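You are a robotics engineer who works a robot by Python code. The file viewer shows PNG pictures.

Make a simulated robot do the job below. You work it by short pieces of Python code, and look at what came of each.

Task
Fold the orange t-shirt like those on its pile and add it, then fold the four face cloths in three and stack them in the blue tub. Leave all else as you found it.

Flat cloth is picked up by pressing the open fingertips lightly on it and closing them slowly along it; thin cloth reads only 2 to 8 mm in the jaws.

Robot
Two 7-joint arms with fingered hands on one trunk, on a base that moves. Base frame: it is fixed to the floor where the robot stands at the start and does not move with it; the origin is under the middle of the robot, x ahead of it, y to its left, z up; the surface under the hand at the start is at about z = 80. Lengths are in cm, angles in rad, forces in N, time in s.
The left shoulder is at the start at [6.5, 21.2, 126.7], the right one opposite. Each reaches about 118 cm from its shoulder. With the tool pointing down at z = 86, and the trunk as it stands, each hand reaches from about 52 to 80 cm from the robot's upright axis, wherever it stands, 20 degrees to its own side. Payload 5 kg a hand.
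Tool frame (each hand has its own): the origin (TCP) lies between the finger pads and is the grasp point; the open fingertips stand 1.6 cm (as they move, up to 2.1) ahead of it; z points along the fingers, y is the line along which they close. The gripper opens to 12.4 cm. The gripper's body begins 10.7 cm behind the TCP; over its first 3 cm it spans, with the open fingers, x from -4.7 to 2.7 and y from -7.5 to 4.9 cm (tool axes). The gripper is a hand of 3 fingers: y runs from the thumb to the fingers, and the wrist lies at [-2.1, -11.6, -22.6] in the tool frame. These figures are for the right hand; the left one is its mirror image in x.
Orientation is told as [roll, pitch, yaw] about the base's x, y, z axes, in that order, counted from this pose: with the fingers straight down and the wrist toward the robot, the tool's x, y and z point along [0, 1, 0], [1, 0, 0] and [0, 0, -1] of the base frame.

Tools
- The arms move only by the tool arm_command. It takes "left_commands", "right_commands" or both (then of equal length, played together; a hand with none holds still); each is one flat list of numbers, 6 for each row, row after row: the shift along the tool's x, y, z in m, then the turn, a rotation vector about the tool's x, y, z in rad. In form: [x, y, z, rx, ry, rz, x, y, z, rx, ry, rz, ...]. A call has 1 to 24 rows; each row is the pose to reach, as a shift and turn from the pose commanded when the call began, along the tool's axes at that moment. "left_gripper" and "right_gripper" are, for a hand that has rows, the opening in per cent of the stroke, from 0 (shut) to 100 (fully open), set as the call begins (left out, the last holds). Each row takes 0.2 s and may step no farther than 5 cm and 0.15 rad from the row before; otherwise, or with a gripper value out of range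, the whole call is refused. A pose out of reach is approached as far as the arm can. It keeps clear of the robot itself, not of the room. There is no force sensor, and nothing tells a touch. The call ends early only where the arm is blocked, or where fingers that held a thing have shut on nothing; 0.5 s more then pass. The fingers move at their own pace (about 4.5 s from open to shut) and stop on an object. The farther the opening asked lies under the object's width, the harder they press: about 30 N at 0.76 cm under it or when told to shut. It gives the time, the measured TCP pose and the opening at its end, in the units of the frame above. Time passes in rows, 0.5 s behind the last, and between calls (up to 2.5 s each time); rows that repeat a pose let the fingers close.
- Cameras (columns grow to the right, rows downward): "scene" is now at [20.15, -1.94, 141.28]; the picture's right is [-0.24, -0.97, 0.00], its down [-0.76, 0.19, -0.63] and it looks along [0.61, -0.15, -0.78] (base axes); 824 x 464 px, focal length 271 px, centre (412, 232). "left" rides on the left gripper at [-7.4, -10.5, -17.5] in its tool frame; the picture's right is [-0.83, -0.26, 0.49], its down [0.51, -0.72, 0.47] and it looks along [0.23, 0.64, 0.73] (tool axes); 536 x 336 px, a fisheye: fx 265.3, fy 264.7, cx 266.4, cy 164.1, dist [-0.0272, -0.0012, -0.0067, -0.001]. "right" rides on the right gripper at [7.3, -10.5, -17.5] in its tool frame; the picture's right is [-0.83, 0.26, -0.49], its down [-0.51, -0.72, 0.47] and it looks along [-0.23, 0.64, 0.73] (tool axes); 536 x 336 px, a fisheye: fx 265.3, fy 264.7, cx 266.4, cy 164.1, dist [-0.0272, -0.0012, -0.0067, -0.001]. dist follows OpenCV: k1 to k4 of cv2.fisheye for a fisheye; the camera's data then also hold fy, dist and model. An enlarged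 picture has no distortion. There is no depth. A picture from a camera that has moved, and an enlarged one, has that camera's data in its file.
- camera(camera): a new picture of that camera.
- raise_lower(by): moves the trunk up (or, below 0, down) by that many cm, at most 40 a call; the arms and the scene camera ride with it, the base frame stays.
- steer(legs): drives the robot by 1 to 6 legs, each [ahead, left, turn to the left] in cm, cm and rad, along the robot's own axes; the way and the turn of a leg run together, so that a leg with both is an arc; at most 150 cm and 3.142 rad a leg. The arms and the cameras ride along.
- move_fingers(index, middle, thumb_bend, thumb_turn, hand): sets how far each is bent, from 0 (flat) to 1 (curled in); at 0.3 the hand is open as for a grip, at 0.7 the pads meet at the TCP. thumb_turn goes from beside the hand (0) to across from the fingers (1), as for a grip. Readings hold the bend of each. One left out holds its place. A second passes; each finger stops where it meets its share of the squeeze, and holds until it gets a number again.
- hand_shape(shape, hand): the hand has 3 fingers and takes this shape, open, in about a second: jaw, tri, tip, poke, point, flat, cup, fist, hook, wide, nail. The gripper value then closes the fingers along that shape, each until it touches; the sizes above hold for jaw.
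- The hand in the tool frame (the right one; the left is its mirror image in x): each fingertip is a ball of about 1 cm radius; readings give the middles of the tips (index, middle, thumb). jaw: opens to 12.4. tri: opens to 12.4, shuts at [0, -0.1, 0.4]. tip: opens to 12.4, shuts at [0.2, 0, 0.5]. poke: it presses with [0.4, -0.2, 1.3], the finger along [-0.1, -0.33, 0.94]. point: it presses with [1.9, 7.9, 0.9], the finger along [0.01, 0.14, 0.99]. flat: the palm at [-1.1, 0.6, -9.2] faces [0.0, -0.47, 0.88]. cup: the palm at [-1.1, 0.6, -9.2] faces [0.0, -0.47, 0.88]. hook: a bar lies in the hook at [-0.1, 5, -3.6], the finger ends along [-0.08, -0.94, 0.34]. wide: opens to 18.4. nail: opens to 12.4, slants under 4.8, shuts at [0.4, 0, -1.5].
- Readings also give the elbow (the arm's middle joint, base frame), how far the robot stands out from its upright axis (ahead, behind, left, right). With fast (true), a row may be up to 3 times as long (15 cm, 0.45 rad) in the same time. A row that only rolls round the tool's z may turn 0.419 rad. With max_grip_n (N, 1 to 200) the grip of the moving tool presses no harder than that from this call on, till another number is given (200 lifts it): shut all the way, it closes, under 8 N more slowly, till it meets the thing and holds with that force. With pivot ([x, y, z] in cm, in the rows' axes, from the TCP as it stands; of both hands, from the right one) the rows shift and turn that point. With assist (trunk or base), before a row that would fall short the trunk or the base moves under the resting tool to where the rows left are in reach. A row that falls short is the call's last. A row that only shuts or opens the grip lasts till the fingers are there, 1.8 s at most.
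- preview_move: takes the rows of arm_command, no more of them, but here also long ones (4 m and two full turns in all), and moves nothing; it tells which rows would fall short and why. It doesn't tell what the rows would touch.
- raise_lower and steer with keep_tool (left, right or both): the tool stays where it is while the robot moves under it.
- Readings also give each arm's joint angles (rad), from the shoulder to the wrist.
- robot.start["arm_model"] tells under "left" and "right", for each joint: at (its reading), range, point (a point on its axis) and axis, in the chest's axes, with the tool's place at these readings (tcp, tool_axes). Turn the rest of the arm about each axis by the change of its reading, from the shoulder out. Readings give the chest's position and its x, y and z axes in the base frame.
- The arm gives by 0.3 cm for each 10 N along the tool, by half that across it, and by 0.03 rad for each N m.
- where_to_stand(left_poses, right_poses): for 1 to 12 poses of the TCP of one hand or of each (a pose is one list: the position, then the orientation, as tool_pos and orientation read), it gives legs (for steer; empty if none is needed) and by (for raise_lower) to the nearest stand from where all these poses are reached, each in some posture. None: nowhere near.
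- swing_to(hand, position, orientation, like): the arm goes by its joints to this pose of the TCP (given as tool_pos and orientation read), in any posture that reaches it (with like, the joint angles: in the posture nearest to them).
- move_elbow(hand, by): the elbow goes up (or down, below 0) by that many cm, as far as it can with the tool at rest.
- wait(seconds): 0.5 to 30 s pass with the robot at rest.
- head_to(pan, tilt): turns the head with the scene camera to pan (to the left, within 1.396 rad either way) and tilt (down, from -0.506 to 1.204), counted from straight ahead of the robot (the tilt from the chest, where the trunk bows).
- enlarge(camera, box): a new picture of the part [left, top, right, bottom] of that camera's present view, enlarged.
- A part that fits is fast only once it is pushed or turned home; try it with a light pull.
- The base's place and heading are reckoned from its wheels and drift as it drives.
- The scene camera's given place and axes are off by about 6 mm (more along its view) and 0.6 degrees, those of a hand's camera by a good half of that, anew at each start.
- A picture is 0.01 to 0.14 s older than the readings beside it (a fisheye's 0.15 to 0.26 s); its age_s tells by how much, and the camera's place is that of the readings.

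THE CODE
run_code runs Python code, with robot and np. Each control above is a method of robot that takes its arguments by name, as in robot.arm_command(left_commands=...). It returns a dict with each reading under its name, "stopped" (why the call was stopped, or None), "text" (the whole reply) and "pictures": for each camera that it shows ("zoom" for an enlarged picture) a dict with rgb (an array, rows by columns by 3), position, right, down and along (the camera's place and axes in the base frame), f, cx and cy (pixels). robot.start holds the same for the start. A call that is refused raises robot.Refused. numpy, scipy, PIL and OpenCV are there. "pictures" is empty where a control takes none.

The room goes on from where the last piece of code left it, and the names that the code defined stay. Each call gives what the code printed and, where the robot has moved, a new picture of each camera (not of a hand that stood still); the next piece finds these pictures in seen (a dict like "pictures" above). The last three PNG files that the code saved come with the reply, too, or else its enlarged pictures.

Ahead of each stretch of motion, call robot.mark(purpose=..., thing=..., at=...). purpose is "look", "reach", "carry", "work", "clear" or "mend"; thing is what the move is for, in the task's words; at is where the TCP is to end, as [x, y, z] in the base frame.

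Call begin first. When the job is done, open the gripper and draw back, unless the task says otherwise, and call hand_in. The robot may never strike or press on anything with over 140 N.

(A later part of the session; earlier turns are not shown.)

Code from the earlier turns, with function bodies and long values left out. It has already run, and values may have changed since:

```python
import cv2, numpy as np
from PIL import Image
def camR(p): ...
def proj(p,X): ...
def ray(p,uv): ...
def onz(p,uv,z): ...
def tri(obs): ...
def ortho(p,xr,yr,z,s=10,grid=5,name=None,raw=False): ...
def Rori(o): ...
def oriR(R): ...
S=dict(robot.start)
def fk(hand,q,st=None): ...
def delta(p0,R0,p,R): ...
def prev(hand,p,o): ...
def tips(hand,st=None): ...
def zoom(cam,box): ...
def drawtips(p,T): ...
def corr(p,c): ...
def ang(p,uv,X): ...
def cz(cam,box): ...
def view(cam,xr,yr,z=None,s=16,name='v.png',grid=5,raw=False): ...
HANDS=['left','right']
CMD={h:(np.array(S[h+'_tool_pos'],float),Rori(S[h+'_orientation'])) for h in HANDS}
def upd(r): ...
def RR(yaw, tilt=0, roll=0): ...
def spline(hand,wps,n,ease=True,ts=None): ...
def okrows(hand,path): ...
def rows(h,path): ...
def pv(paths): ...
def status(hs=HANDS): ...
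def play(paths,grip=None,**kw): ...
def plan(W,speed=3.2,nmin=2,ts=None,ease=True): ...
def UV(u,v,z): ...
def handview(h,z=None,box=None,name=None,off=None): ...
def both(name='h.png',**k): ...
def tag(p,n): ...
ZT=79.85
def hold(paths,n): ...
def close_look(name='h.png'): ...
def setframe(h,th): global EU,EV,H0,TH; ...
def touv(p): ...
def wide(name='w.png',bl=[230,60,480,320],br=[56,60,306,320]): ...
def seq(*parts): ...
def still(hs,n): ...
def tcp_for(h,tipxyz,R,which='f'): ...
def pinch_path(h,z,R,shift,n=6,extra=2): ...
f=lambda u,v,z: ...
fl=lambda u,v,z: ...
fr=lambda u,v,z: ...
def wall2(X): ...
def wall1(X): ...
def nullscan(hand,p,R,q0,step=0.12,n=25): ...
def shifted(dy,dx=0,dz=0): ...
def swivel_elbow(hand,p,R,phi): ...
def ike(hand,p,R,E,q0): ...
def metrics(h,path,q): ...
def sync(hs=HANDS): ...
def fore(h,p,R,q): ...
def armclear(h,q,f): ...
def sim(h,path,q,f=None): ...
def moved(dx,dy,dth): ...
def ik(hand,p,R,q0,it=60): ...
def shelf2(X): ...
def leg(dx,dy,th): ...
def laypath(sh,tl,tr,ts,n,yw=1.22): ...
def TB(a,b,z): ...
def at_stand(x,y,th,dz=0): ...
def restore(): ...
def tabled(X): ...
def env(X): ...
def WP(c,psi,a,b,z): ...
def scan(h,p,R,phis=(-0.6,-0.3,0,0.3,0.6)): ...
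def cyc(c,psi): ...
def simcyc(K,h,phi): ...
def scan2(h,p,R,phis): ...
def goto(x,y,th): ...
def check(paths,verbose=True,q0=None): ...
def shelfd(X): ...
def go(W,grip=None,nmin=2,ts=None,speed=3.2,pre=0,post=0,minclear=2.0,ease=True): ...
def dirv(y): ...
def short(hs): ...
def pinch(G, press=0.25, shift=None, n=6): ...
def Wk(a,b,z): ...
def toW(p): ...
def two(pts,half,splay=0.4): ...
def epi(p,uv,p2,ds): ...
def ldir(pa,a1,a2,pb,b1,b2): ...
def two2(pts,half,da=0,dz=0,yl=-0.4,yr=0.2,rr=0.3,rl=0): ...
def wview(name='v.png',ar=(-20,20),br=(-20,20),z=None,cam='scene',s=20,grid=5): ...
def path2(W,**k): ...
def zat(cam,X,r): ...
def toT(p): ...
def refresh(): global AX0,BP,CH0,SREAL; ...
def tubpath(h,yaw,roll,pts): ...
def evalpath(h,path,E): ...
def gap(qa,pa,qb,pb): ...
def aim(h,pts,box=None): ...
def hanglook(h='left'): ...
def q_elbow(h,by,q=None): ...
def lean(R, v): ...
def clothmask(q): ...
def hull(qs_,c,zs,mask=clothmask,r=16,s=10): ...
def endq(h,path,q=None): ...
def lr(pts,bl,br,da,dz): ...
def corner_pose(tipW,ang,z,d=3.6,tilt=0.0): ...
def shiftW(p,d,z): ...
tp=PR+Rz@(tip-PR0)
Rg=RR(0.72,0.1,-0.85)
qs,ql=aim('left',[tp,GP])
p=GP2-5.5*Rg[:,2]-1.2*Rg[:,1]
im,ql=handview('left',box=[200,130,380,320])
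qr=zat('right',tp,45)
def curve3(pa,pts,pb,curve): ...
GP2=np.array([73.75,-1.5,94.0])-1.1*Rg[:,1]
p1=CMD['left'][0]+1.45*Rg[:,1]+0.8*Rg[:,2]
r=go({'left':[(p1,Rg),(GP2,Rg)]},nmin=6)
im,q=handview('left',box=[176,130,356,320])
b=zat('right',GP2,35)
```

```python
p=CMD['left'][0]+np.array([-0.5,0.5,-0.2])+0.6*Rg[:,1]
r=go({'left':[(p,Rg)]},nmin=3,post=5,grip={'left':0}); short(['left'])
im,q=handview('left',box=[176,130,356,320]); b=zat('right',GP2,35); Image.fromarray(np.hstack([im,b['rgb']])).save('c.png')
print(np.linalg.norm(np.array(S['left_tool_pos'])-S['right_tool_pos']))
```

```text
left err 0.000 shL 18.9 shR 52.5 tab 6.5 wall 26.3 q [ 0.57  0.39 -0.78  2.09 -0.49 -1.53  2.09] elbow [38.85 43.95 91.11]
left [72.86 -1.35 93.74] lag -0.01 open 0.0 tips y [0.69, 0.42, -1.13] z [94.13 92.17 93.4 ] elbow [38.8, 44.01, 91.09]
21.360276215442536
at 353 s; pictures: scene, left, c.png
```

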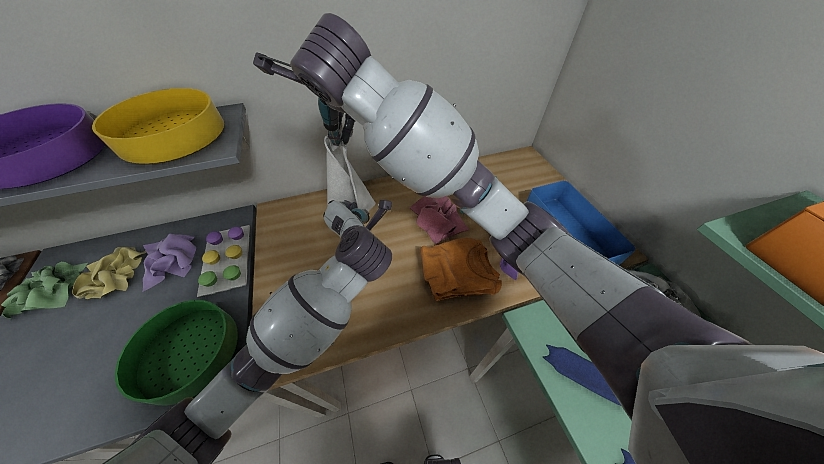

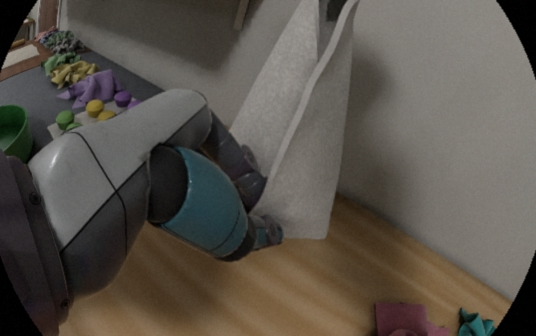

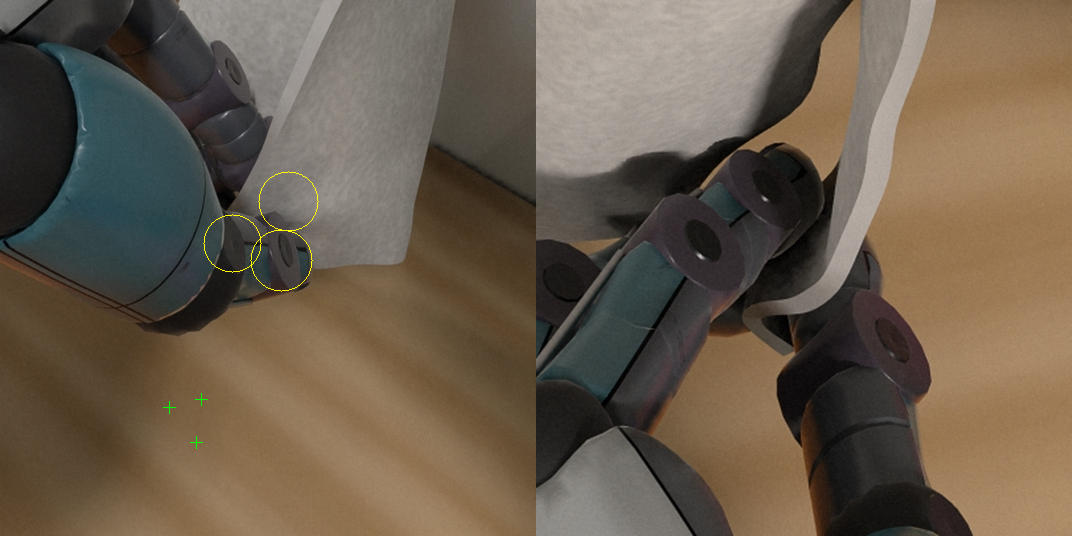

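```python
W={'left':[((70,3,96.5),RR(0.45,0.12,-0.75)),((72,8.5,103.5),RR(-0.05,0.18,-0.5)),(Wk(10,9.0,110),RR(-0.5,0.2,-0.3))],
   'right':[((77,-2.5,114),RR(-0.65,0.05,0.3)),((74.5,-6,112),RR(-0.65,0.08,0.35)),(Wk(10,-9.5,110),RR(-0.65,0.1,0.4))]}
pp=plan(W,ts=[1,2,3]); print([round(float(np.linalg.norm(a[0]-b[0])),1) for a,b in zip(pp['left'],pp['right'])])
robot.mark(purpose='work',thing='grey face cloth',at=list(W['left'][-1][0]))
r=go(W,ts=[1,2,3],speed=2.6,minclear=4,post=1); short(HANDS)
qs=cz('scene',[280,130,450,290]); Image.fromarray(qs['rgb']).save('a.png'); wide()
```

```text
[21.4, 21.4, 21.2, 20.9, 20.4, 19.8, 18.8, 17.8, 17.2, 16.9, 16.8, 17.0, 17.4, 17.7, 18.1, 18.5]
left err 0.001 shL 5.0 shR 53.7 tab 7.0 wall 21.1 q [ 1.04  1.02 -0.73  2.15  0.89 -1.08  0.89] elbow [ 51.97  64.22 115.86]
right err 0.001 shL 18.3 shR 1.8 tab 24.3 wall 19.5 q [ 1.27  0.61 -1.02  2.14  0.49 -1.58  1.59] elbow [ 28.87 -40.86 112.77]
arm gap 8.2
every row is in reach 1.7849999656705524
Traceback (most recent call last):
  File "code166", line 6, in <module>
    r=go(W,ts=[1,2,3],speed=2.6,minclear=4,post=1); short(HANDS)
  File "code83", line 27, in go
    if 'every row' not in t or w<minclear: print(t,w); raise RuntimeError('not run')
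                                                       ^^^^^^^^^^^^^^^^^^^^^^^^^^^^^
RuntimeError: not run
at 353 s; pictures: scene
```

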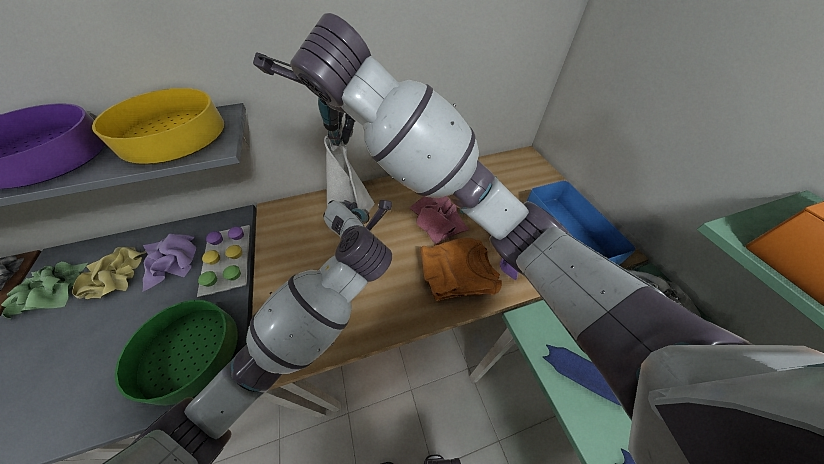

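```python
W={'left':[((70,3,96.5),RR(0.45,0.12,-0.75)),((72,8.5,103.5),RR(0.0,0.18,-0.45)),((75.5,11.5,110),RR(-0.35,0.2,-0.2))],
   'right':[((77.5,-2.5,114),RR(-0.65,0.08,0.28)),((77,-5,112),RR(-0.65,0.15,0.25)),((76,-7,110),RR(-0.65,0.2,0.2))]}
r=go(W,ts=[1,2,3],speed=2.6,minclear=4,post=1); short(HANDS)
qs=cz('scene',[280,130,450,290]); Image.fromarray(qs['rgb']).save('a.png'); wide()
```

```text
left err 0.001 shL 5.9 shR 53.7 tab 7.0 wall 23.7 q [ 1.01  0.98 -0.69  2.26  0.69 -1.31  1.05] elbow [ 51.86  63.32 114.26]
right err 0.001 shL 18.3 shR 8.4 tab 27.4 wall 19.5 q [ 1.4   0.49 -1.16  2.01  0.4  -1.71  1.52] elbow [ 35.24 -37.4  115.87]
arm gap 4.3
left [ 75.5   11.48 109.98] lag -0.02 open 0.0 tips y [0.67, 0.19, -0.91] z [109.83 109.31 109.44] elbow [51.79, 63.29, 114.2]
right [ 76.04  -6.96 110.  ] lag 0.00 open 0.32 tips y [1.78, 1.14, -0.14] z [110.21 109.44 109.81] elbow [34.29, -32.01, 107.41]
at 357 s; pictures: scene, right, left, a.png, w.png
```

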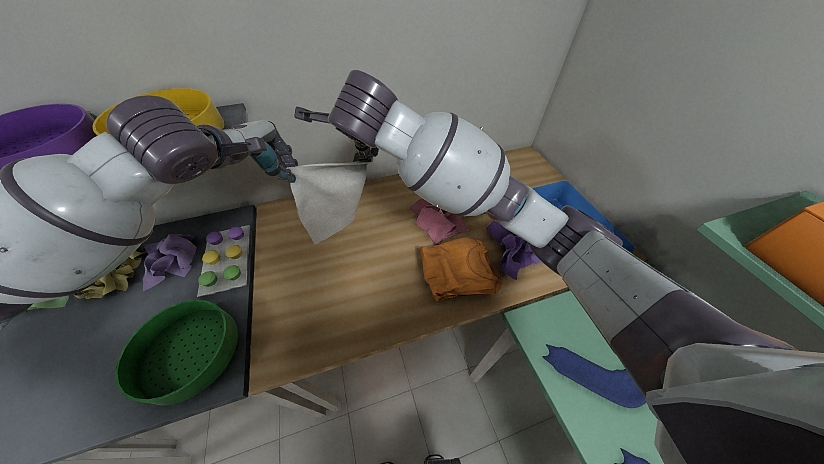

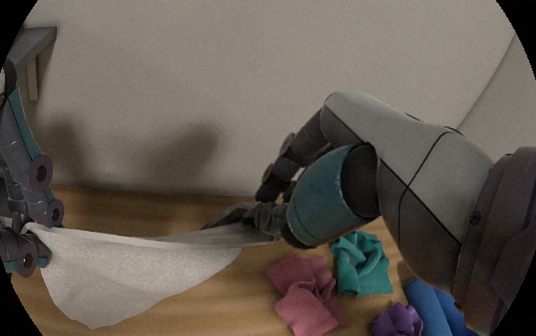

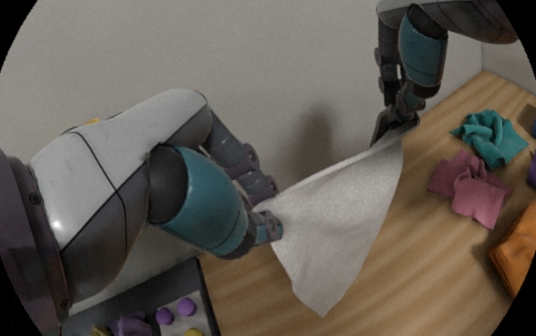

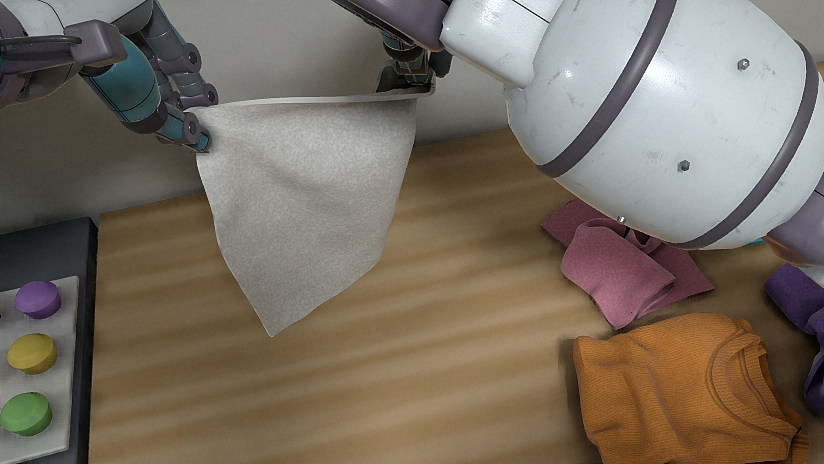

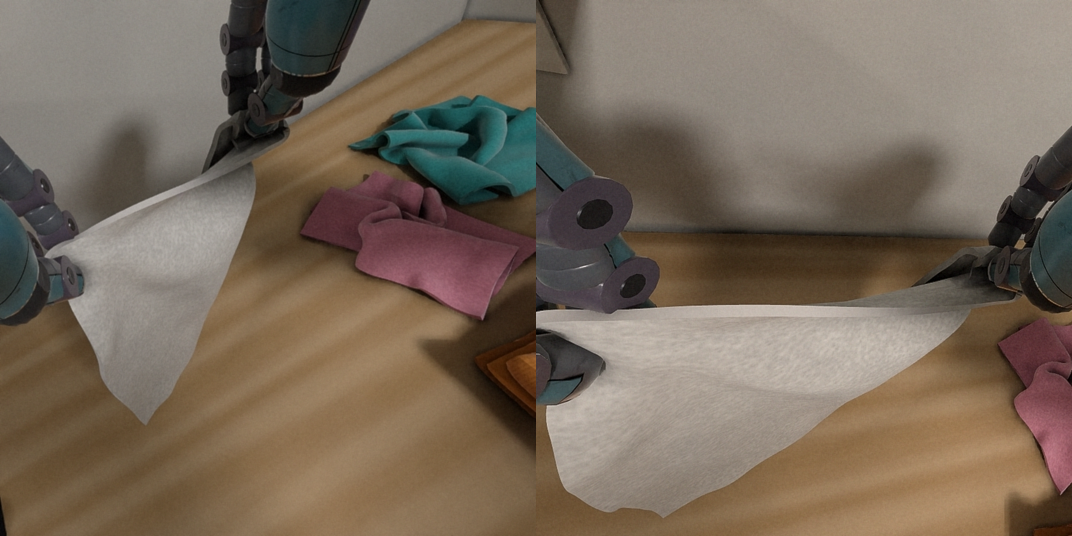

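```python
def pair(c,ang,half,zl,zr):  # centre, facing angle -> left, right positions
    t=dirv(ang+np.pi/2); return np.r_[np.array(c)+half*t,zl],np.r_[np.array(c)-half*t,zr]
for ang,yr,yl in ((0.7,-1.35,0.3),(0.9,-1.3,0.45)):
    a,b=pair((77,8),ang,9.2,108,108)
    W={'left':[(a,RR(yl,0.15,-0.1))],'right':[(b,RR(yr,-0.45,0.35))]}
    pp=plan(W); print(ang,a,b,len(pp['left'])); check(pp)
```

```text
0.7 [ 71.07  15.04 108.  ] [ 82.93   0.96 108.  ] 10
left err 0.001 shL 5.9 shR 65.9 tab 25.1 wall 24.0 q [ 1.96  0.94 -1.84  2.36  0.75 -1.72  2.1 ] elbow [ 60.49  58.19 136.06]
right err 0.000 shL 15.8 shR 10.5 tab 23.3 wall 15.3 q [ 1.53  0.28 -1.2   1.61  0.91 -1.75  2.33] elbow [ 43.04 -30.25 120.29]
arm gap 4.2
0.9 [ 69.79  13.72 108.  ] [ 84.21   2.28 108.  ] 10
left err 0.000 shL 6.0 shR 62.2 tab 25.0 wall 24.1 q [ 2.16  0.79 -2.07  2.33  0.91 -1.73  2.39] elbow [ 62.43  52.19 143.2 ]
right err 0.001 shL 14.4 shR 10.7 tab 23.2 wall 14.0 q [ 1.51  0.24 -1.16  1.56  0.88 -1.75  2.25] elbow [ 43.78 -28.43 119.24]
arm gap 1.7
at 357 s; pictures: none, as the robot has not moved
```

```python
for yl,tl,rl in ((0.2,0.2,-0.55),(0.3,0.25,-0.6),(0.1,0.3,-0.45)):
    Wl=[];Wr=[]
    for c,ang,z in (((77,8),0.8,107.5),((74,5.5),0.75,102.5),((69,2.5),0.6,96),((62,1),0.4,88),((58,1),0.3,84.5)):
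        a,b=pair(c,ang,9.2,z,z); Wl.append((a,RR(yl-(0.8-ang)*0.8,tl,rl))); Wr.append((b,RR(-1.35,-0.45,0.35)))
    pp=plan({'left':Wl,'right':Wr}); print(yl,tl,rl,len(pp['left'])); check({h:P[:len(P)//3] for h,P in pp.items()}); check(pp)
```

```text
0.2 0.2 -0.55 21
left err 0.001 shL 5.5 shR 75.2 tab 25.2 wall 24.1 q [ 0.78  1.03 -0.59  2.42  0.43 -1.35  1.51] elbow [ 47.    66.63 111.97]
right err 0.000 shL 15.5 shR 11.6 tab 23.6 wall 15.0 q [ 1.55  0.27 -1.24  1.67  0.71 -1.76  2.03] elbow [ 43.39 -29.97 120.79]
arm gap 5.1
left err 0.001 shL 5.5 shR 67.8 tab 14.0 wall 24.1 q [ 0.31  0.99 -0.85  2.34 -0.2  -0.85  1.71] elbow [ 35.07  69.32 105.07]
right err 0.001 shL 15.0 shR -0.4 tab 19.3 wall 14.6 q [ 1.12  0.71 -1.33  2.07  0.63 -1.53  2.47] elbow [ 22.17 -42.17 108.68]
arm gap 5.1
0.3 0.25 -0.6 21
left err 0.001 shL 5.4 shR 74.6 tab 24.5 wall 24.0 q [ 0.77  1.01 -0.59  2.42  0.36 -1.37  1.53] elbow [ 46.91  66.25 111.3 ]
right err 0.000 shL 15.5 shR 11.6 tab 23.6 wall 15.0 q [ 1.55  0.27 -1.24  1.67  0.71 -1.76  2.03] elbow [ 43.39 -29.97 120.79]
arm gap 5.1
left err 0.017 shL 5.4 shR 67.8 tab 12.7 wall 24.0 q [ 0.32  0.99 -0.94  2.34 -0.41 -0.9   1.91] elbow [ 35.3   69.18 105.03]
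right err 0.001 shL 15.0 shR -0.4 tab 19.3 wall 14.6 q [ 1.12  0.71 -1.33  2.07  0.63 -1.53  2.47] elbow [ 22.17 -42.17 108.68]
arm gap 5.1
0.1 0.3 -0.45 21
left err 0.001 shL 5.8 shR 74.0 tab 24.8 wall 24.2 q [ 0.76  1.03 -0.62  2.45  0.33 -1.37  1.49] elbow [ 46.68  66.63 111.55]
right err 0.000 shL 15.5 shR 11.6 tab 23.6 wall 15.0 q [ 1.55  0.27 -1.24  1.67  0.71 -1.76  2.03] elbow [ 43.39 -29.97 120.79]
arm gap 5.2
left err 0.001 shL 5.8 shR 67.0 tab 13.6 wall 24.2 q [ 0.33  0.99 -0.9   2.35 -0.29 -0.84  1.63] elbow [ 35.63  69.31 105.38]
right err 0.001 shL 15.0 shR -0.4 tab 19.3 wall 14.6 q [ 1.12  0.71 -1.33  2.07  0.63 -1.53  2.47] elbow [ 22.17 -42.17 108.68]
arm gap 5.2
at 357 s; pictures: none, as the robot has not moved
```

```python
a,b=pair((77,8),0.8,9.2,107.5,107.5)
W={'left':[(a,RR(0.22,0.22,-0.55))],'right':[(b,RR(-1.4,-0.45,0.35))]}
robot.mark(purpose='mend',thing='grey face cloth',at=list(b))
r=go(W,minclear=4,post=1); short(HANDS)
qs=cz('scene',[250,130,420,290]); Image.fromarray(qs['rgb']).save('a.png'); wide()
```

```text
left err 0.001 shL 5.9 shR 72.5 tab 22.2 wall 24.0 q [ 0.68  0.98 -0.59  2.48  0.23 -1.45  1.71] elbow [ 45.19  65.75 108.66]
right err 0.001 shL 15.1 shR 10.5 tab 23.2 wall 15.1 q [ 1.54  0.26 -1.22  1.58  0.91 -1.75  2.38] elbow [ 43.67 -29.38 120.55]
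arm gap 4.9
left [ 70.43  14.38 107.46] lag -0.04 open 0.0 tips y [0.67, 0.19, -0.91] z [107.72 106.35 107.03] elbow [45.39, 65.8, 108.79]
right [ 83.63   1.54 107.52] lag 0.02 open 0.32 tips y [1.64, 1.27, -0.16] z [106.69 106.04 107.38] elbow [42.8, -23.53, 111.49]
at 361 s; pictures: scene, right, left, a.png, w.png
```

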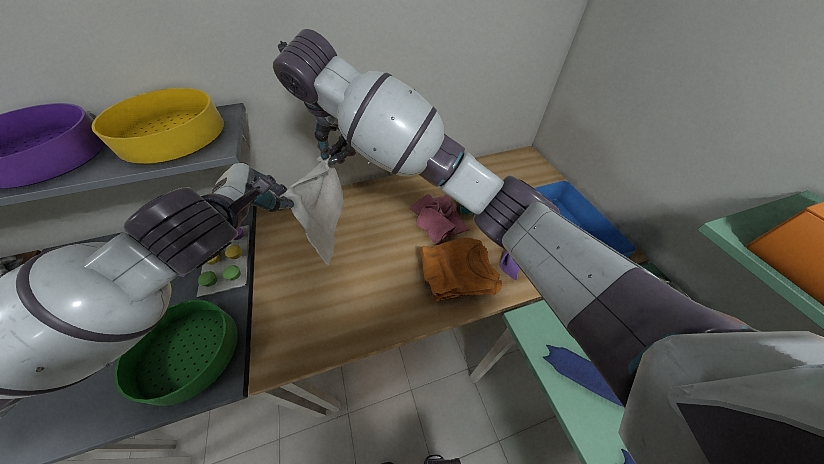

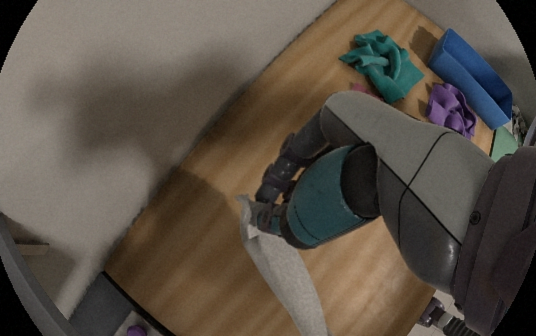

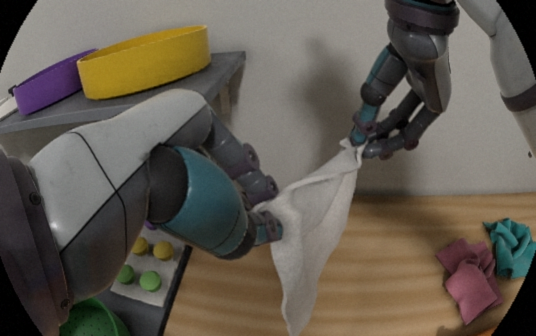

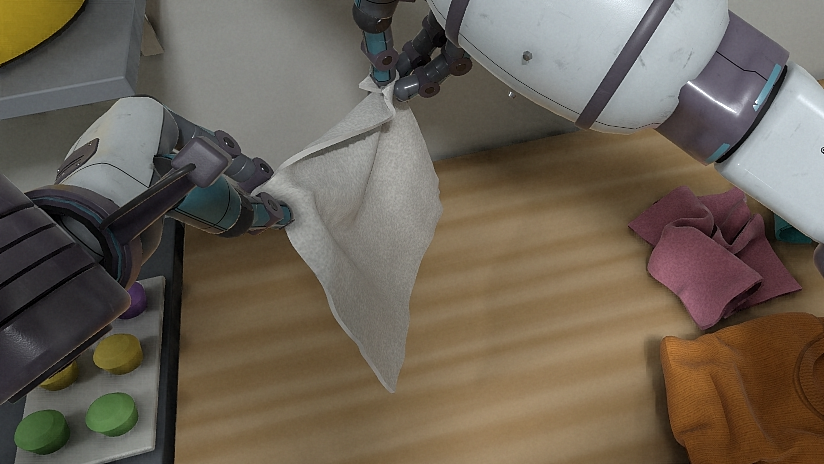

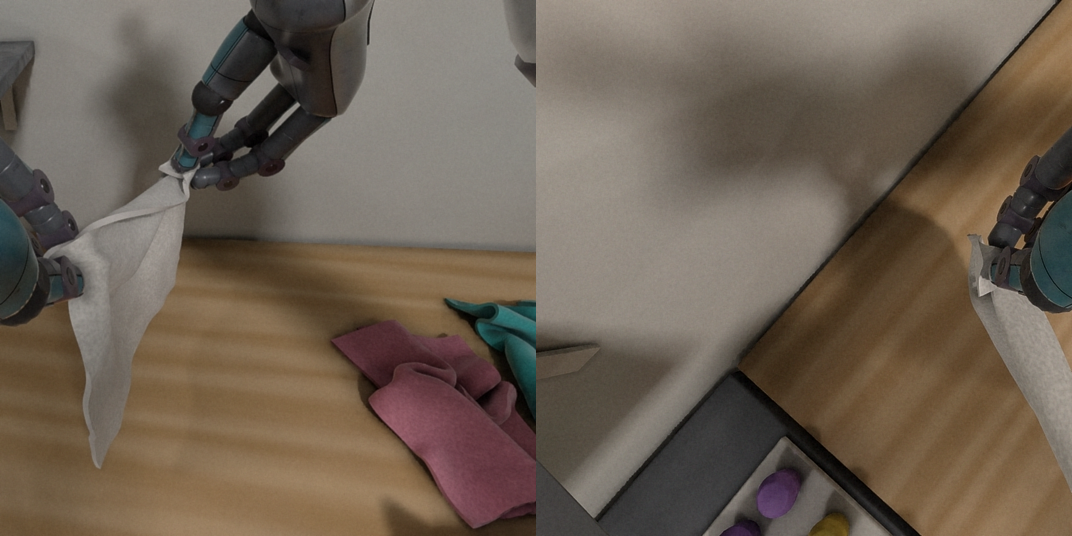

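```python
ql=cz('left',[230,60,480,320]); qr=cz('right',[56,60,306,320])
print('B',tri([(qs,(393,392)),(ql,(98,467))])); print('D',tri([(qs,(441,208)),(ql,(181,264))]),tri([(qs,(441,208)),(qr,(975-536,235))]))
Wl=[];Wr=[]
for c,ang,z,yl,yr,tr in (((75,6),0.78,102.5,0.2,-1.35,-0.42),((70,2.5),0.65,96,0.1,-1.1,-0.25),((63.5,1),0.4,88.5,-0.15,-0.55,0.0),((60,1),0.25,85,-0.3,-0.15,0.1)):
    a,b=pair(c,ang,9.2,z+1,z-0.5); Wl.append((a,RR(yl,0.22,-0.5))); Wr.append((b,RR(yr,tr,0.3)))
pp=plan({'left':Wl,'right':Wr},speed=2.6); print(len(pp['left'])); check(pp)
```

```text
B (array([67.22, 11.77, 84.26]), [0.32, 0.32])
D (array([84.68, -0.15, 89.91]), [1.11, 1.11]) (array([88.41, -0.82, 84.86]), [0.37, 0.37])
16
left err 0.001 shL 9.6 shR 67.3 tab 15.8 wall 31.2 q [ 0.43  1.04 -0.9   2.33 -0.08 -0.8   1.62] elbow [ 38.56  69.72 107.78]
right err 0.001 shL 15.8 shR -4.5 tab 18.2 wall 15.2 q [ 1.36  0.85 -1.69  2.08  0.29 -0.83  1.57] elbow [ 20.77 -47.35 117.13]
arm gap 9.1
at 363 s; pictures: 708_zoom.png, 709_zoom.png
```

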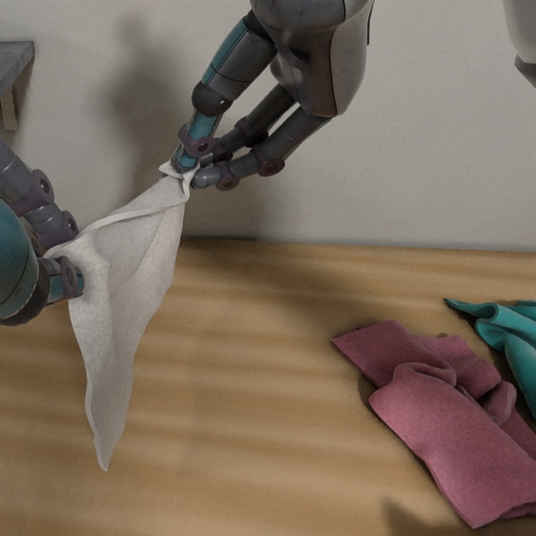

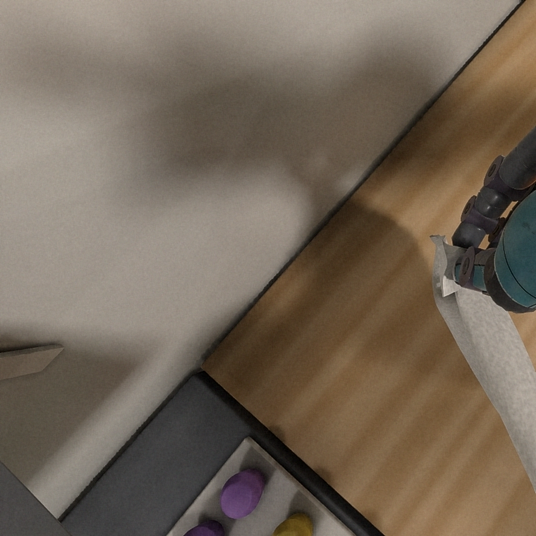

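```python
def stage(spec):
    Wl=[];Wr=[]
    for c,ang,z,yl,yr,tr in spec:
        a,b=pair(c,ang,9.2,z+0.4,z); Wl.append((a,RR(yl,0.22,-0.5))); Wr.append((b,RR(yr,tr,0.3)))
    return {'left':Wl,'right':Wr}
W=stage((((75.5,6.5),0.8,102,0.2,-1.38,-0.44),((71.5,3),0.75,96.5,0.15,-1.1,-0.25),((68.5,1),0.7,93,0.1,-0.55,0.0)))
pp=plan(W,speed=2.6); print(len(pp['left'])); check(pp)
q1=endq('right',pp['right']); ql1=endq('left',pp['left'])
for by in (-20,-25):
    q2=q_elbow('right',by,q1); print(by,fk('right',q2)[2][3],q2)
    keep=dict(CMD); CMD['right']=pp['right'][-1]; CMD['left']=pp['left'][-1]
    p2=plan(stage((((63.5,-0.5),0.5,88,-0.1,-0.1,0.05),((60,-1),0.35,85,-0.25,0.3,0.1)))); check(p2,q0={'right':q2,'left':ql1}); CMD.update(keep)
```

```text
12
left err 0.001 shL 9.5 shR 65.0 tab 16.2 wall 31.1 q [ 0.53  0.84 -0.84  2.42 -0.13 -1.35  1.71] elbow [ 40.57  62.36 101.19]
right err 0.001 shL 15.7 shR 3.6 tab 26.8 wall 15.2 q [ 1.46  0.61 -1.53  1.91  0.54 -1.24  1.74] elbow [ 31.93 -41.42 118.02]
arm gap 9.5
-20 [ 25.31 -30.07  98.21] [ 0.9   0.39 -0.82  1.91  0.28 -1.48  1.21]
left err 0.001 shL 20.2 shR 65.3 tab 14.9 wall 37.6 q [ 0.45  0.97 -0.94  2.33 -0.15 -0.9   1.65] elbow [ 38.62  67.42 104.93]
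right err 0.000 shL 26.9 shR 1.3 tab 9.7 wall 22.1 q [ 0.85  0.78 -0.94  1.92  1.   -0.83  0.3 ] elbow [ 13.39 -42.36 104.41]
arm gap 9.6
-25 [ 23.77 -22.03  93.02] [ 0.75  0.23 -0.6   1.91  0.15 -1.53  0.98]
left err 0.001 shL 20.2 shR 65.3 tab 14.9 wall 37.6 q [ 0.45  0.97 -0.94  2.33 -0.15 -0.9   1.65] elbow [ 38.62  67.42 104.93]
right err 0.000 shL 26.9 shR 10.1 tab 4.3 wall 22.1 q [ 0.65  0.63 -0.63  1.92  0.95 -1.03  0.13] elbow [ 11.33 -35.93  97.28]
arm gap 9.6
at 363 s; pictures: none, as the robot has not moved
```

```python
W=stage((((75.5,6.5),0.8,102,0.2,-1.38,-0.44),((72,3.5),0.78,97,0.17,-1.2,-0.32),((69.5,1.5),0.75,94,0.12,-0.75,-0.1)))
r=go(W,speed=2.6,minclear=4.5); short(HANDS)
z=S['right_elbow'][2]; q2=q_elbow('right',94-z); print(fk('right',q2)[2][3],q2,armclear('right',q2,tabled))
r=robot.move_elbow(hand='right',by=float(94.5-z)); upd(r); print(r['stopped'],S['right_elbow'])
im,q=wview(ar=(-10,30)); wide()
```

```text
left err 0.001 shL 9.5 shR 65.0 tab 16.1 wall 31.1 q [ 0.55  0.83 -0.83  2.42 -0.11 -1.38  1.71] elbow [ 41.12  62.06 101.3 ]
right err 0.001 shL 15.7 shR 6.9 tab 28.2 wall 15.1 q [ 1.46  0.53 -1.48  1.85  0.63 -1.4   1.87] elbow [ 34.51 -39.11 117.62]
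arm gap 11.3
left [63.21  8.19 94.38] lag -0.02 open 0.0 tips y [0.67, 0.19, -0.91] z [94.59 93.32 93.93] elbow [40.79, 61.89, 101.09]
right [75.77 -5.24 93.99] lag -0.01 open 0.32 tips y [1.64, 1.27, -0.21] z [93.64 92.9  93.81] elbow [32.29, -36.68, 110.7]
[ 27.17 -19.48  94.02] [ 0.8   0.15 -0.61  1.85  0.09 -1.68  1.15] 5.87503027255927
None [27.49, -21.2, 94.72]
at 367 s; pictures: scene, right, left, v.png, w.png
```

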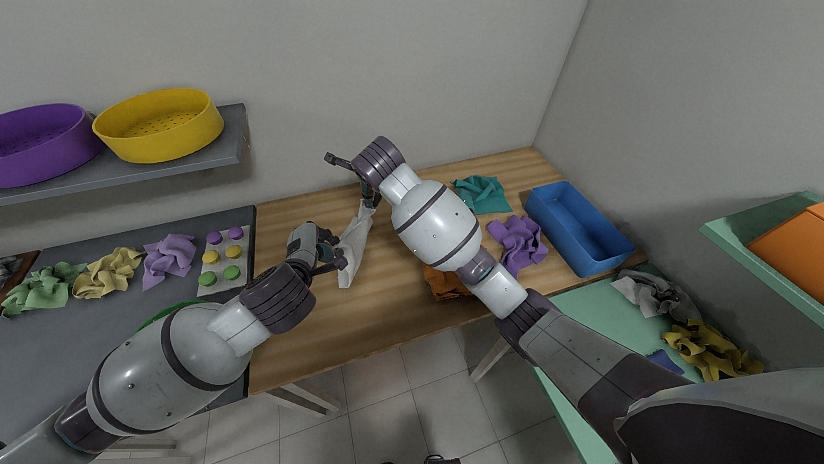

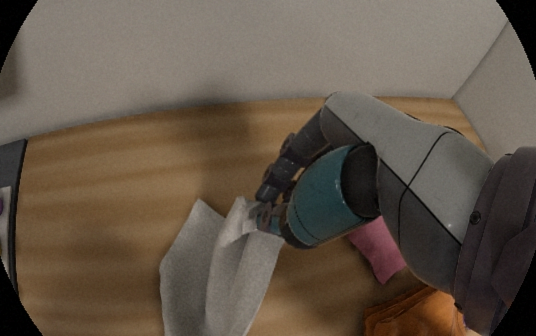

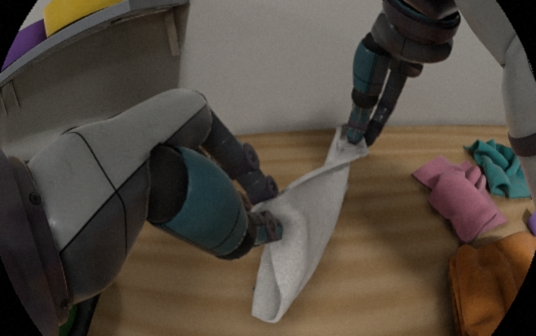

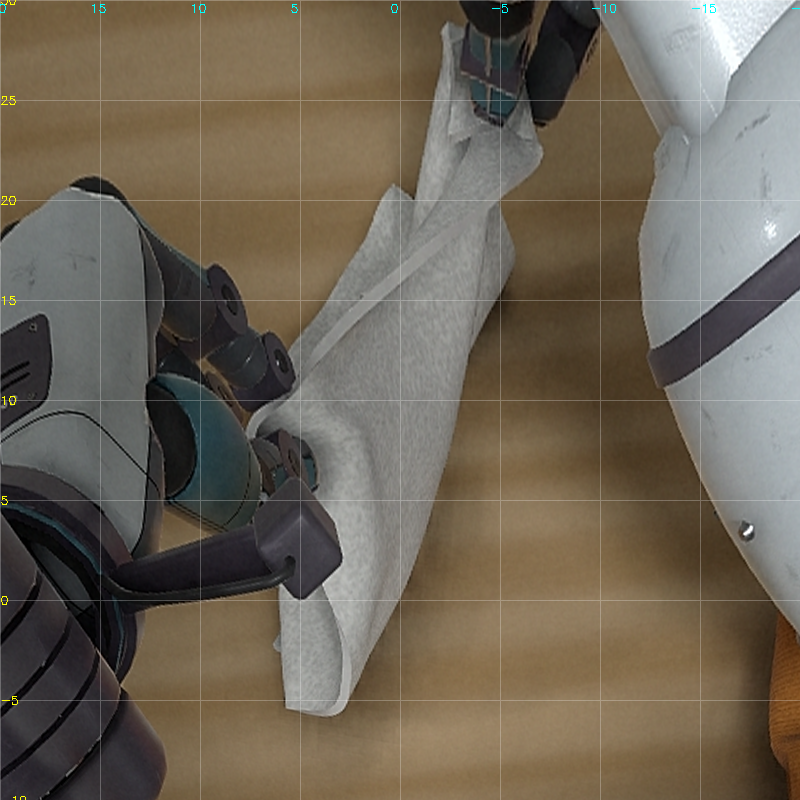

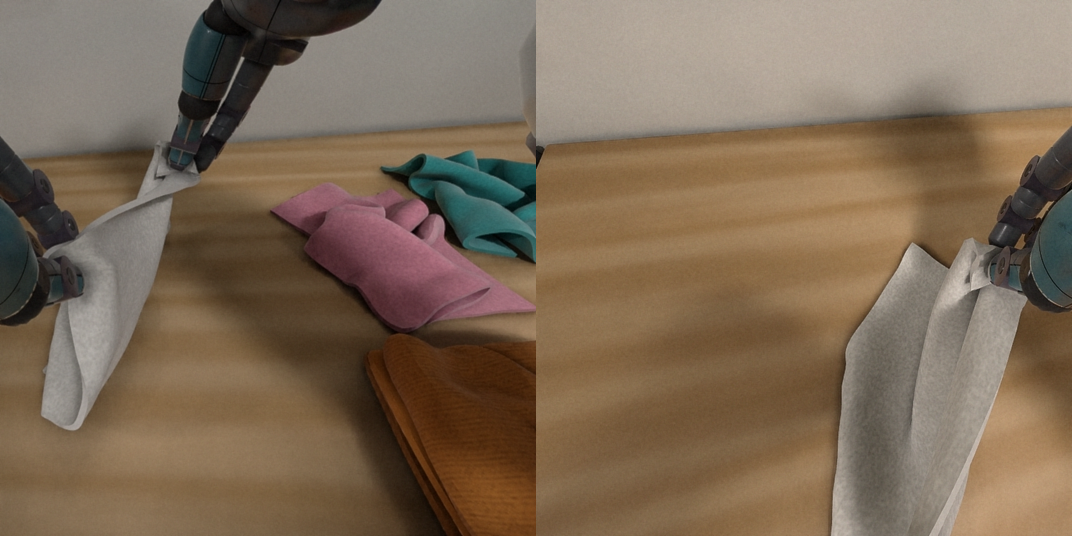

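```python
W=stage((((65,-1),0.7,89,0.05,-0.85,-0.1),((60.5,-2.5),0.62,84.8,-0.05,-0.9,-0.1)))
W['left'][-1]=(W['left'][-1][0]+[0,0,1.0],RR(-0.05,0.3,-0.35))
r=go(W,speed=2.4,minclear=3); short(HANDS)
im,q=wview(ar=(-15,25)); wide()
```

```text
left err 0.001 shL 19.8 shR 60.3 tab 13.8 wall 37.3 q [ 0.45  0.74 -1.03  2.37 -0.41 -1.37  1.6 ] elbow [37.   59.53 97.03]
right err 0.001 shL 26.3 shR 22.1 tab 2.0 wall 21.0 q [ 0.58  0.33 -0.62  2.    0.02 -1.61  1.33] elbow [ 14.99 -23.55  90.54]
arm gap 7.1
every row is in reach 2.0405532518413594
Traceback (most recent call last):
  File "code174", line 4, in <module>
    r=go(W,speed=2.4,minclear=3); short(HANDS)
  File "code83", line 27, in go
    if 'every row' not in t or w<minclear: print(t,w); raise RuntimeError('not run')
                                                       ^^^^^^^^^^^^^^^^^^^^^^^^^^^^^
RuntimeError: not run
at 367 s; pictures: scene
```

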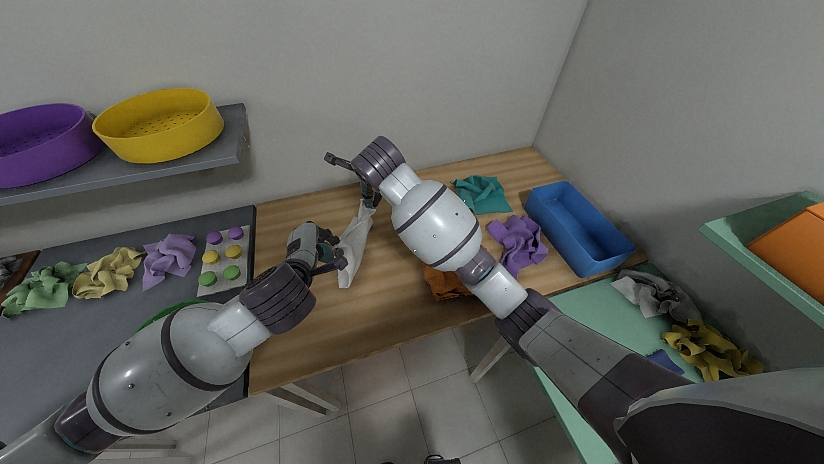

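```python
r=go(W,speed=2.4,minclear=1.8); short(HANDS)
im,q=wview(ar=(-15,25)); wide()
```

```text
left err 0.001 shL 19.8 shR 60.3 tab 13.8 wall 37.3 q [ 0.45  0.74 -1.03  2.37 -0.41 -1.37  1.6 ] elbow [37.   59.53 97.03]
right err 0.001 shL 26.3 shR 22.1 tab 2.0 wall 21.0 q [ 0.58  0.33 -0.62  2.    0.02 -1.61  1.33] elbow [ 14.99 -23.55  90.54]
arm gap 7.1
left [55.15  4.97 86.23] lag 0.03 open 0.0 tips y [0.67, 0.19, -0.91] z [86.32 85.39 85.66] elbow [36.89, 59.4, 96.99]
right [ 65.81 -10.    84.85] lag 0.05 open 0.29 tips y [1.64, 1.27, -0.18] z [84.51 83.77 84.69] elbow [15.1, -24.1, 90.9]
at 369 s; pictures: scene, right, left, v.png, w.png
```

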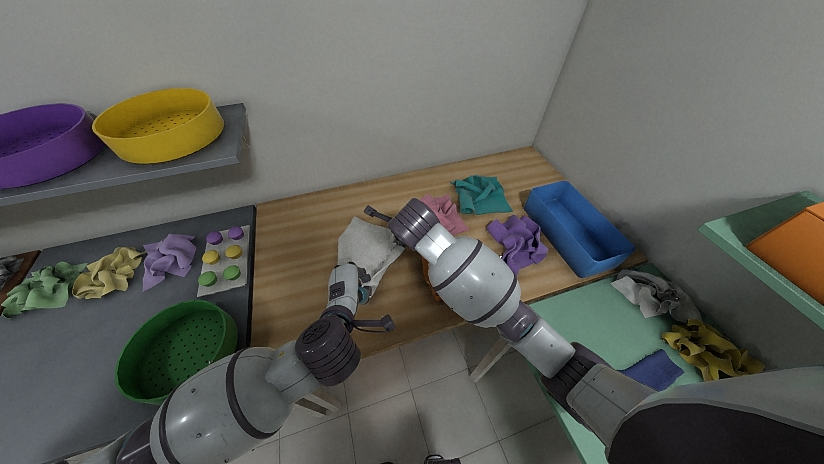

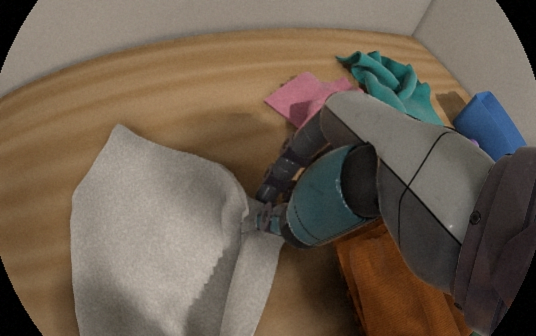

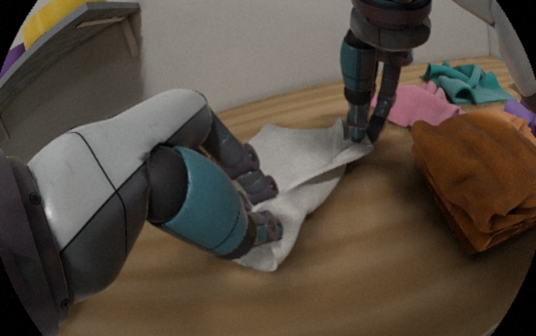

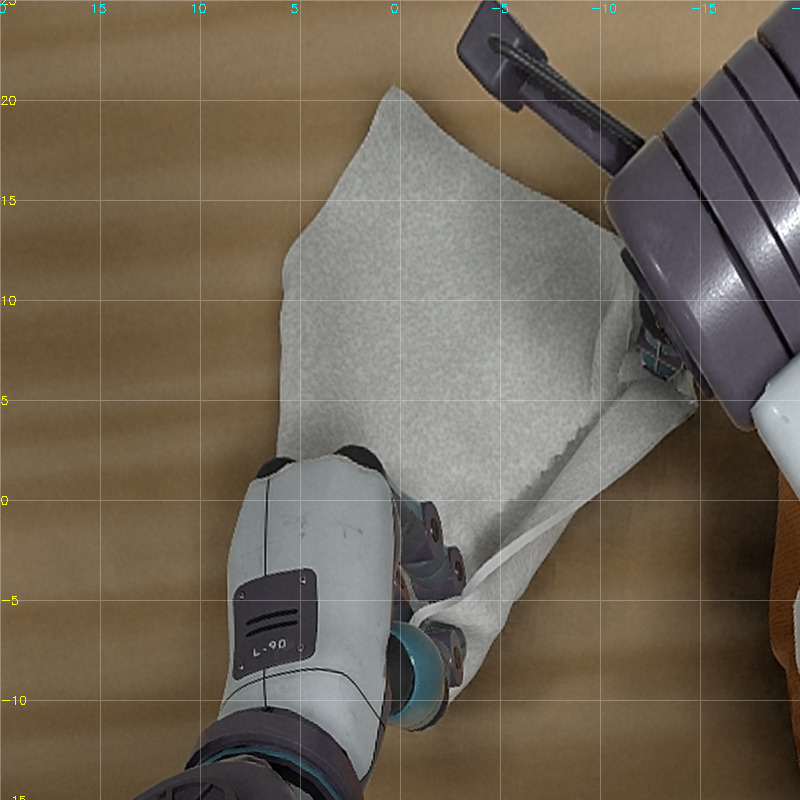

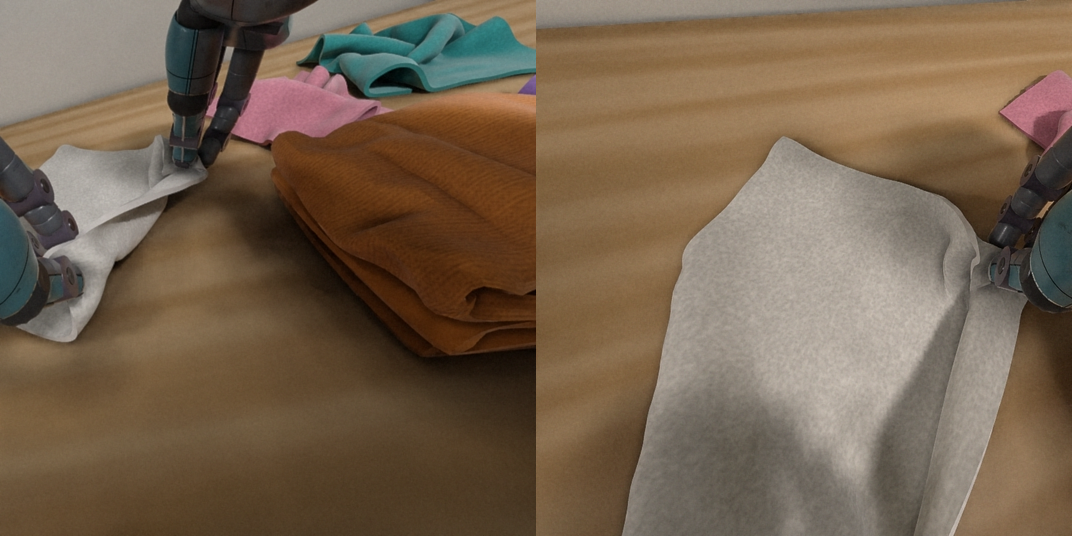

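```python
W={'right':[((66.5,-11,88.5),RR(-0.7,-0.05,0.25)),((66.5,-11.5,89.5),RR(0.25,0.05,0.1))]}
r=go(W,pre=2,grip={'right':40},minclear=1.8,post=1); short(HANDS)
im,q=wview(ar=(-12,18),br=(-25,10)); im,qr=handview('right',z=ZT+0.45,box=[130,130,330,330]); b=zat('left',(66,-11,81),40); Image.fromarray(np.hstack([b['rgb'],im])).save('c.png')
```

```text
right err 0.001 shL 32.6 shR 6.9 tab 2.4 wall 27.5 q [ 0.83  0.64 -0.77  1.96  0.75 -1.16  0.32] elbow [ 16.74 -38.18 100.98]
left [55.17  4.96 86.22] lag 0.02 open 0.0 tips y [0.6, 0.19, -0.91] z [86.29 85.38 85.65] elbow [36.99, 59.41, 96.91]
right [ 66.49 -11.52  89.55] lag 0.05 open 4.96 tips y [3.38, 3.54, -3.59] z [89.29 89.03 89.06] elbow [16.79, -38.19, 101.01]
at 373 s; pictures: scene, right, v.png, c.png
```

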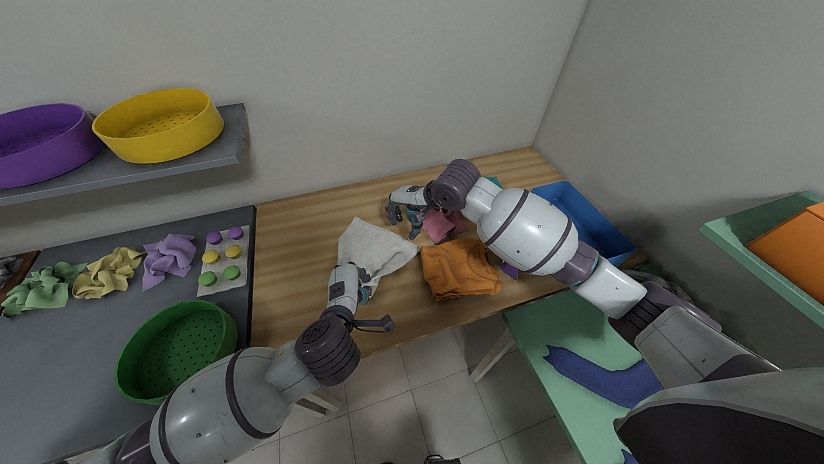

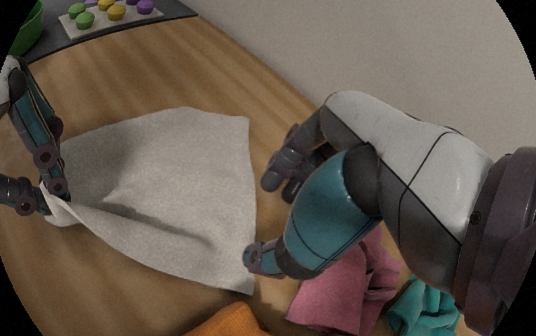

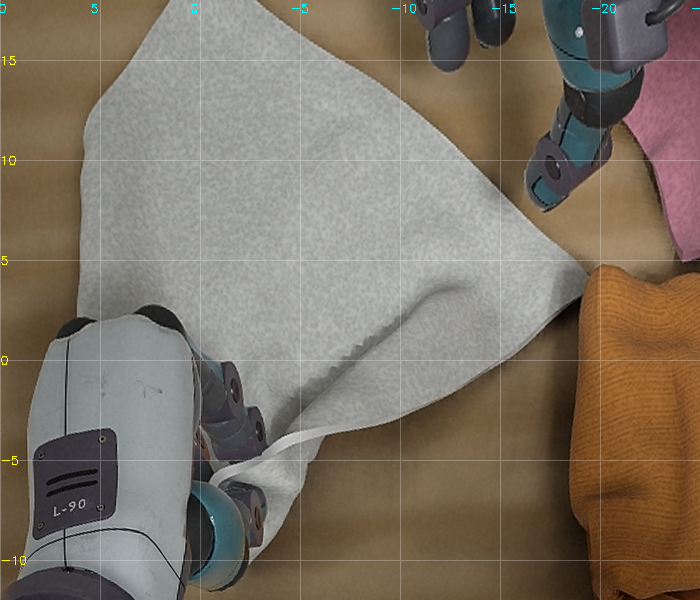

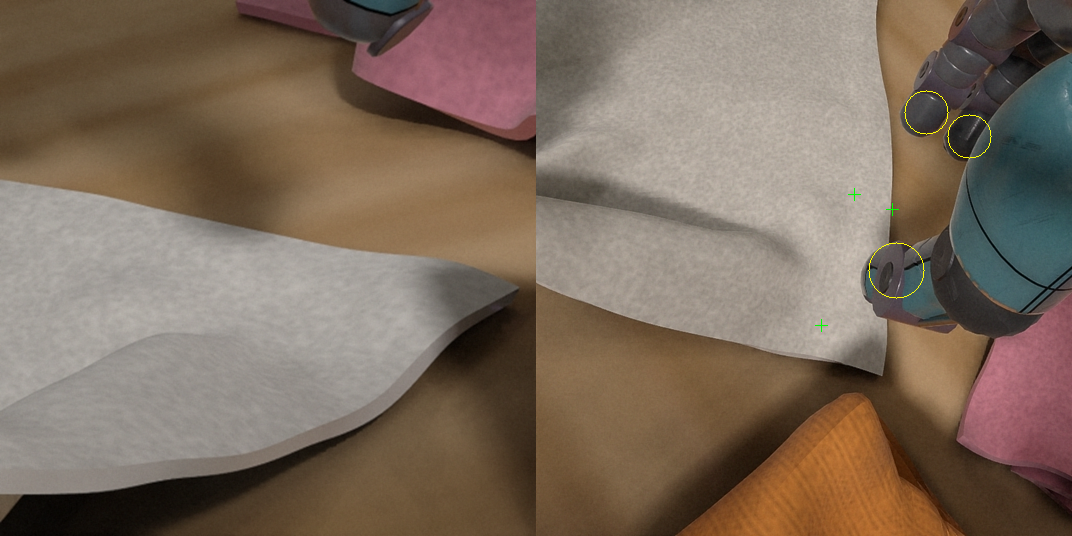

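```python
RRt=RR(0.62,0.0)
W={'left':[((57.5,13,85.5),RR(-0.4,0.25,-0.2))],'right':[((66.5,-6,86),RRt)]}
pp=plan(W); check(pp)
W={'left':[((57.5,13,85.5),RR(-0.4,0.25,-0.2))],'right':[((66.5,-6,86),RR(0.0,0.0))]}
pp=plan(W); check(pp)
```

```text
left err 0.000 shL 26.1 shR 62.2 tab 14.3 wall 42.0 q [ 0.54  1.06 -1.02  2.39 -0.12 -1.04  1.44] elbow [ 40.64  69.29 108.97]
right err 0.001 shL 28.5 shR 7.0 tab 12.5 wall 27.6 q [ 0.91  0.58 -0.91  1.88  0.87 -1.14 -0.02] elbow [ 20.73 -36.84 101.38]
arm gap 14.4
left err 0.000 shL 26.1 shR 62.2 tab 14.3 wall 42.0 q [ 0.54  1.06 -1.02  2.39 -0.12 -1.04  1.44] elbow [ 40.64  69.29 108.97]
right err 0.000 shL 28.9 shR 8.1 tab 8.3 wall 27.6 q [ 0.79  0.48 -0.85  1.98  0.36 -1.37  0.62] elbow [ 19.52 -32.03  96.78]
arm gap 9.7
at 373 s; pictures: none, as the robot has not moved
```

```python
RRt=RR(0.75,0.0)
W={'left':[((57.5,12.5,85.5),RR(-0.4,0.25,-0.2))],'right':[((66,-7,86),RRt)]}
robot.mark(purpose='reach',thing='grey face cloth',at=[65,-7,82])
r=go(W,speed=1.8,minclear=4); short(HANDS)
im,q=wview(ar=(-12,22),br=(-20,15)); im,qr=handview('right',z=ZT+0.45,box=[160,140,340,330]); b=zat('left',(64,-9,81),40); Image.fromarray(np.hstack([b['rgb'],im])).save('c.png')
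```

```text
left err 0.001 shL 26.2 shR 61.4 tab 14.1 wall 41.9 q [ 0.54  1.05 -1.03  2.39 -0.11 -1.05  1.43] elbow [ 40.78  68.86 108.49]
right err 0.001 shL 29.4 shR 6.3 tab 12.6 wall 27.6 q [ 0.93  0.61 -0.92  1.85  1.   -1.12 -0.19] elbow [ 20.7  -37.92 102.46]
arm gap 14.5
left [57.52 12.51 85.47] lag -0.03 open 0.0 tips y [0.67, 0.19, -0.95] z [85.4  84.82 85.02] elbow [41.01, 68.8, 108.49]
right [66.04 -7.03 85.99] lag -0.01 open 4.96 tips y [3.38, 3.54, -3.59] z [85.5  85.47 85.67] elbow [20.59, -37.91, 102.2]
at 375 s; pictures: scene, right, left, v.png, c.png
```

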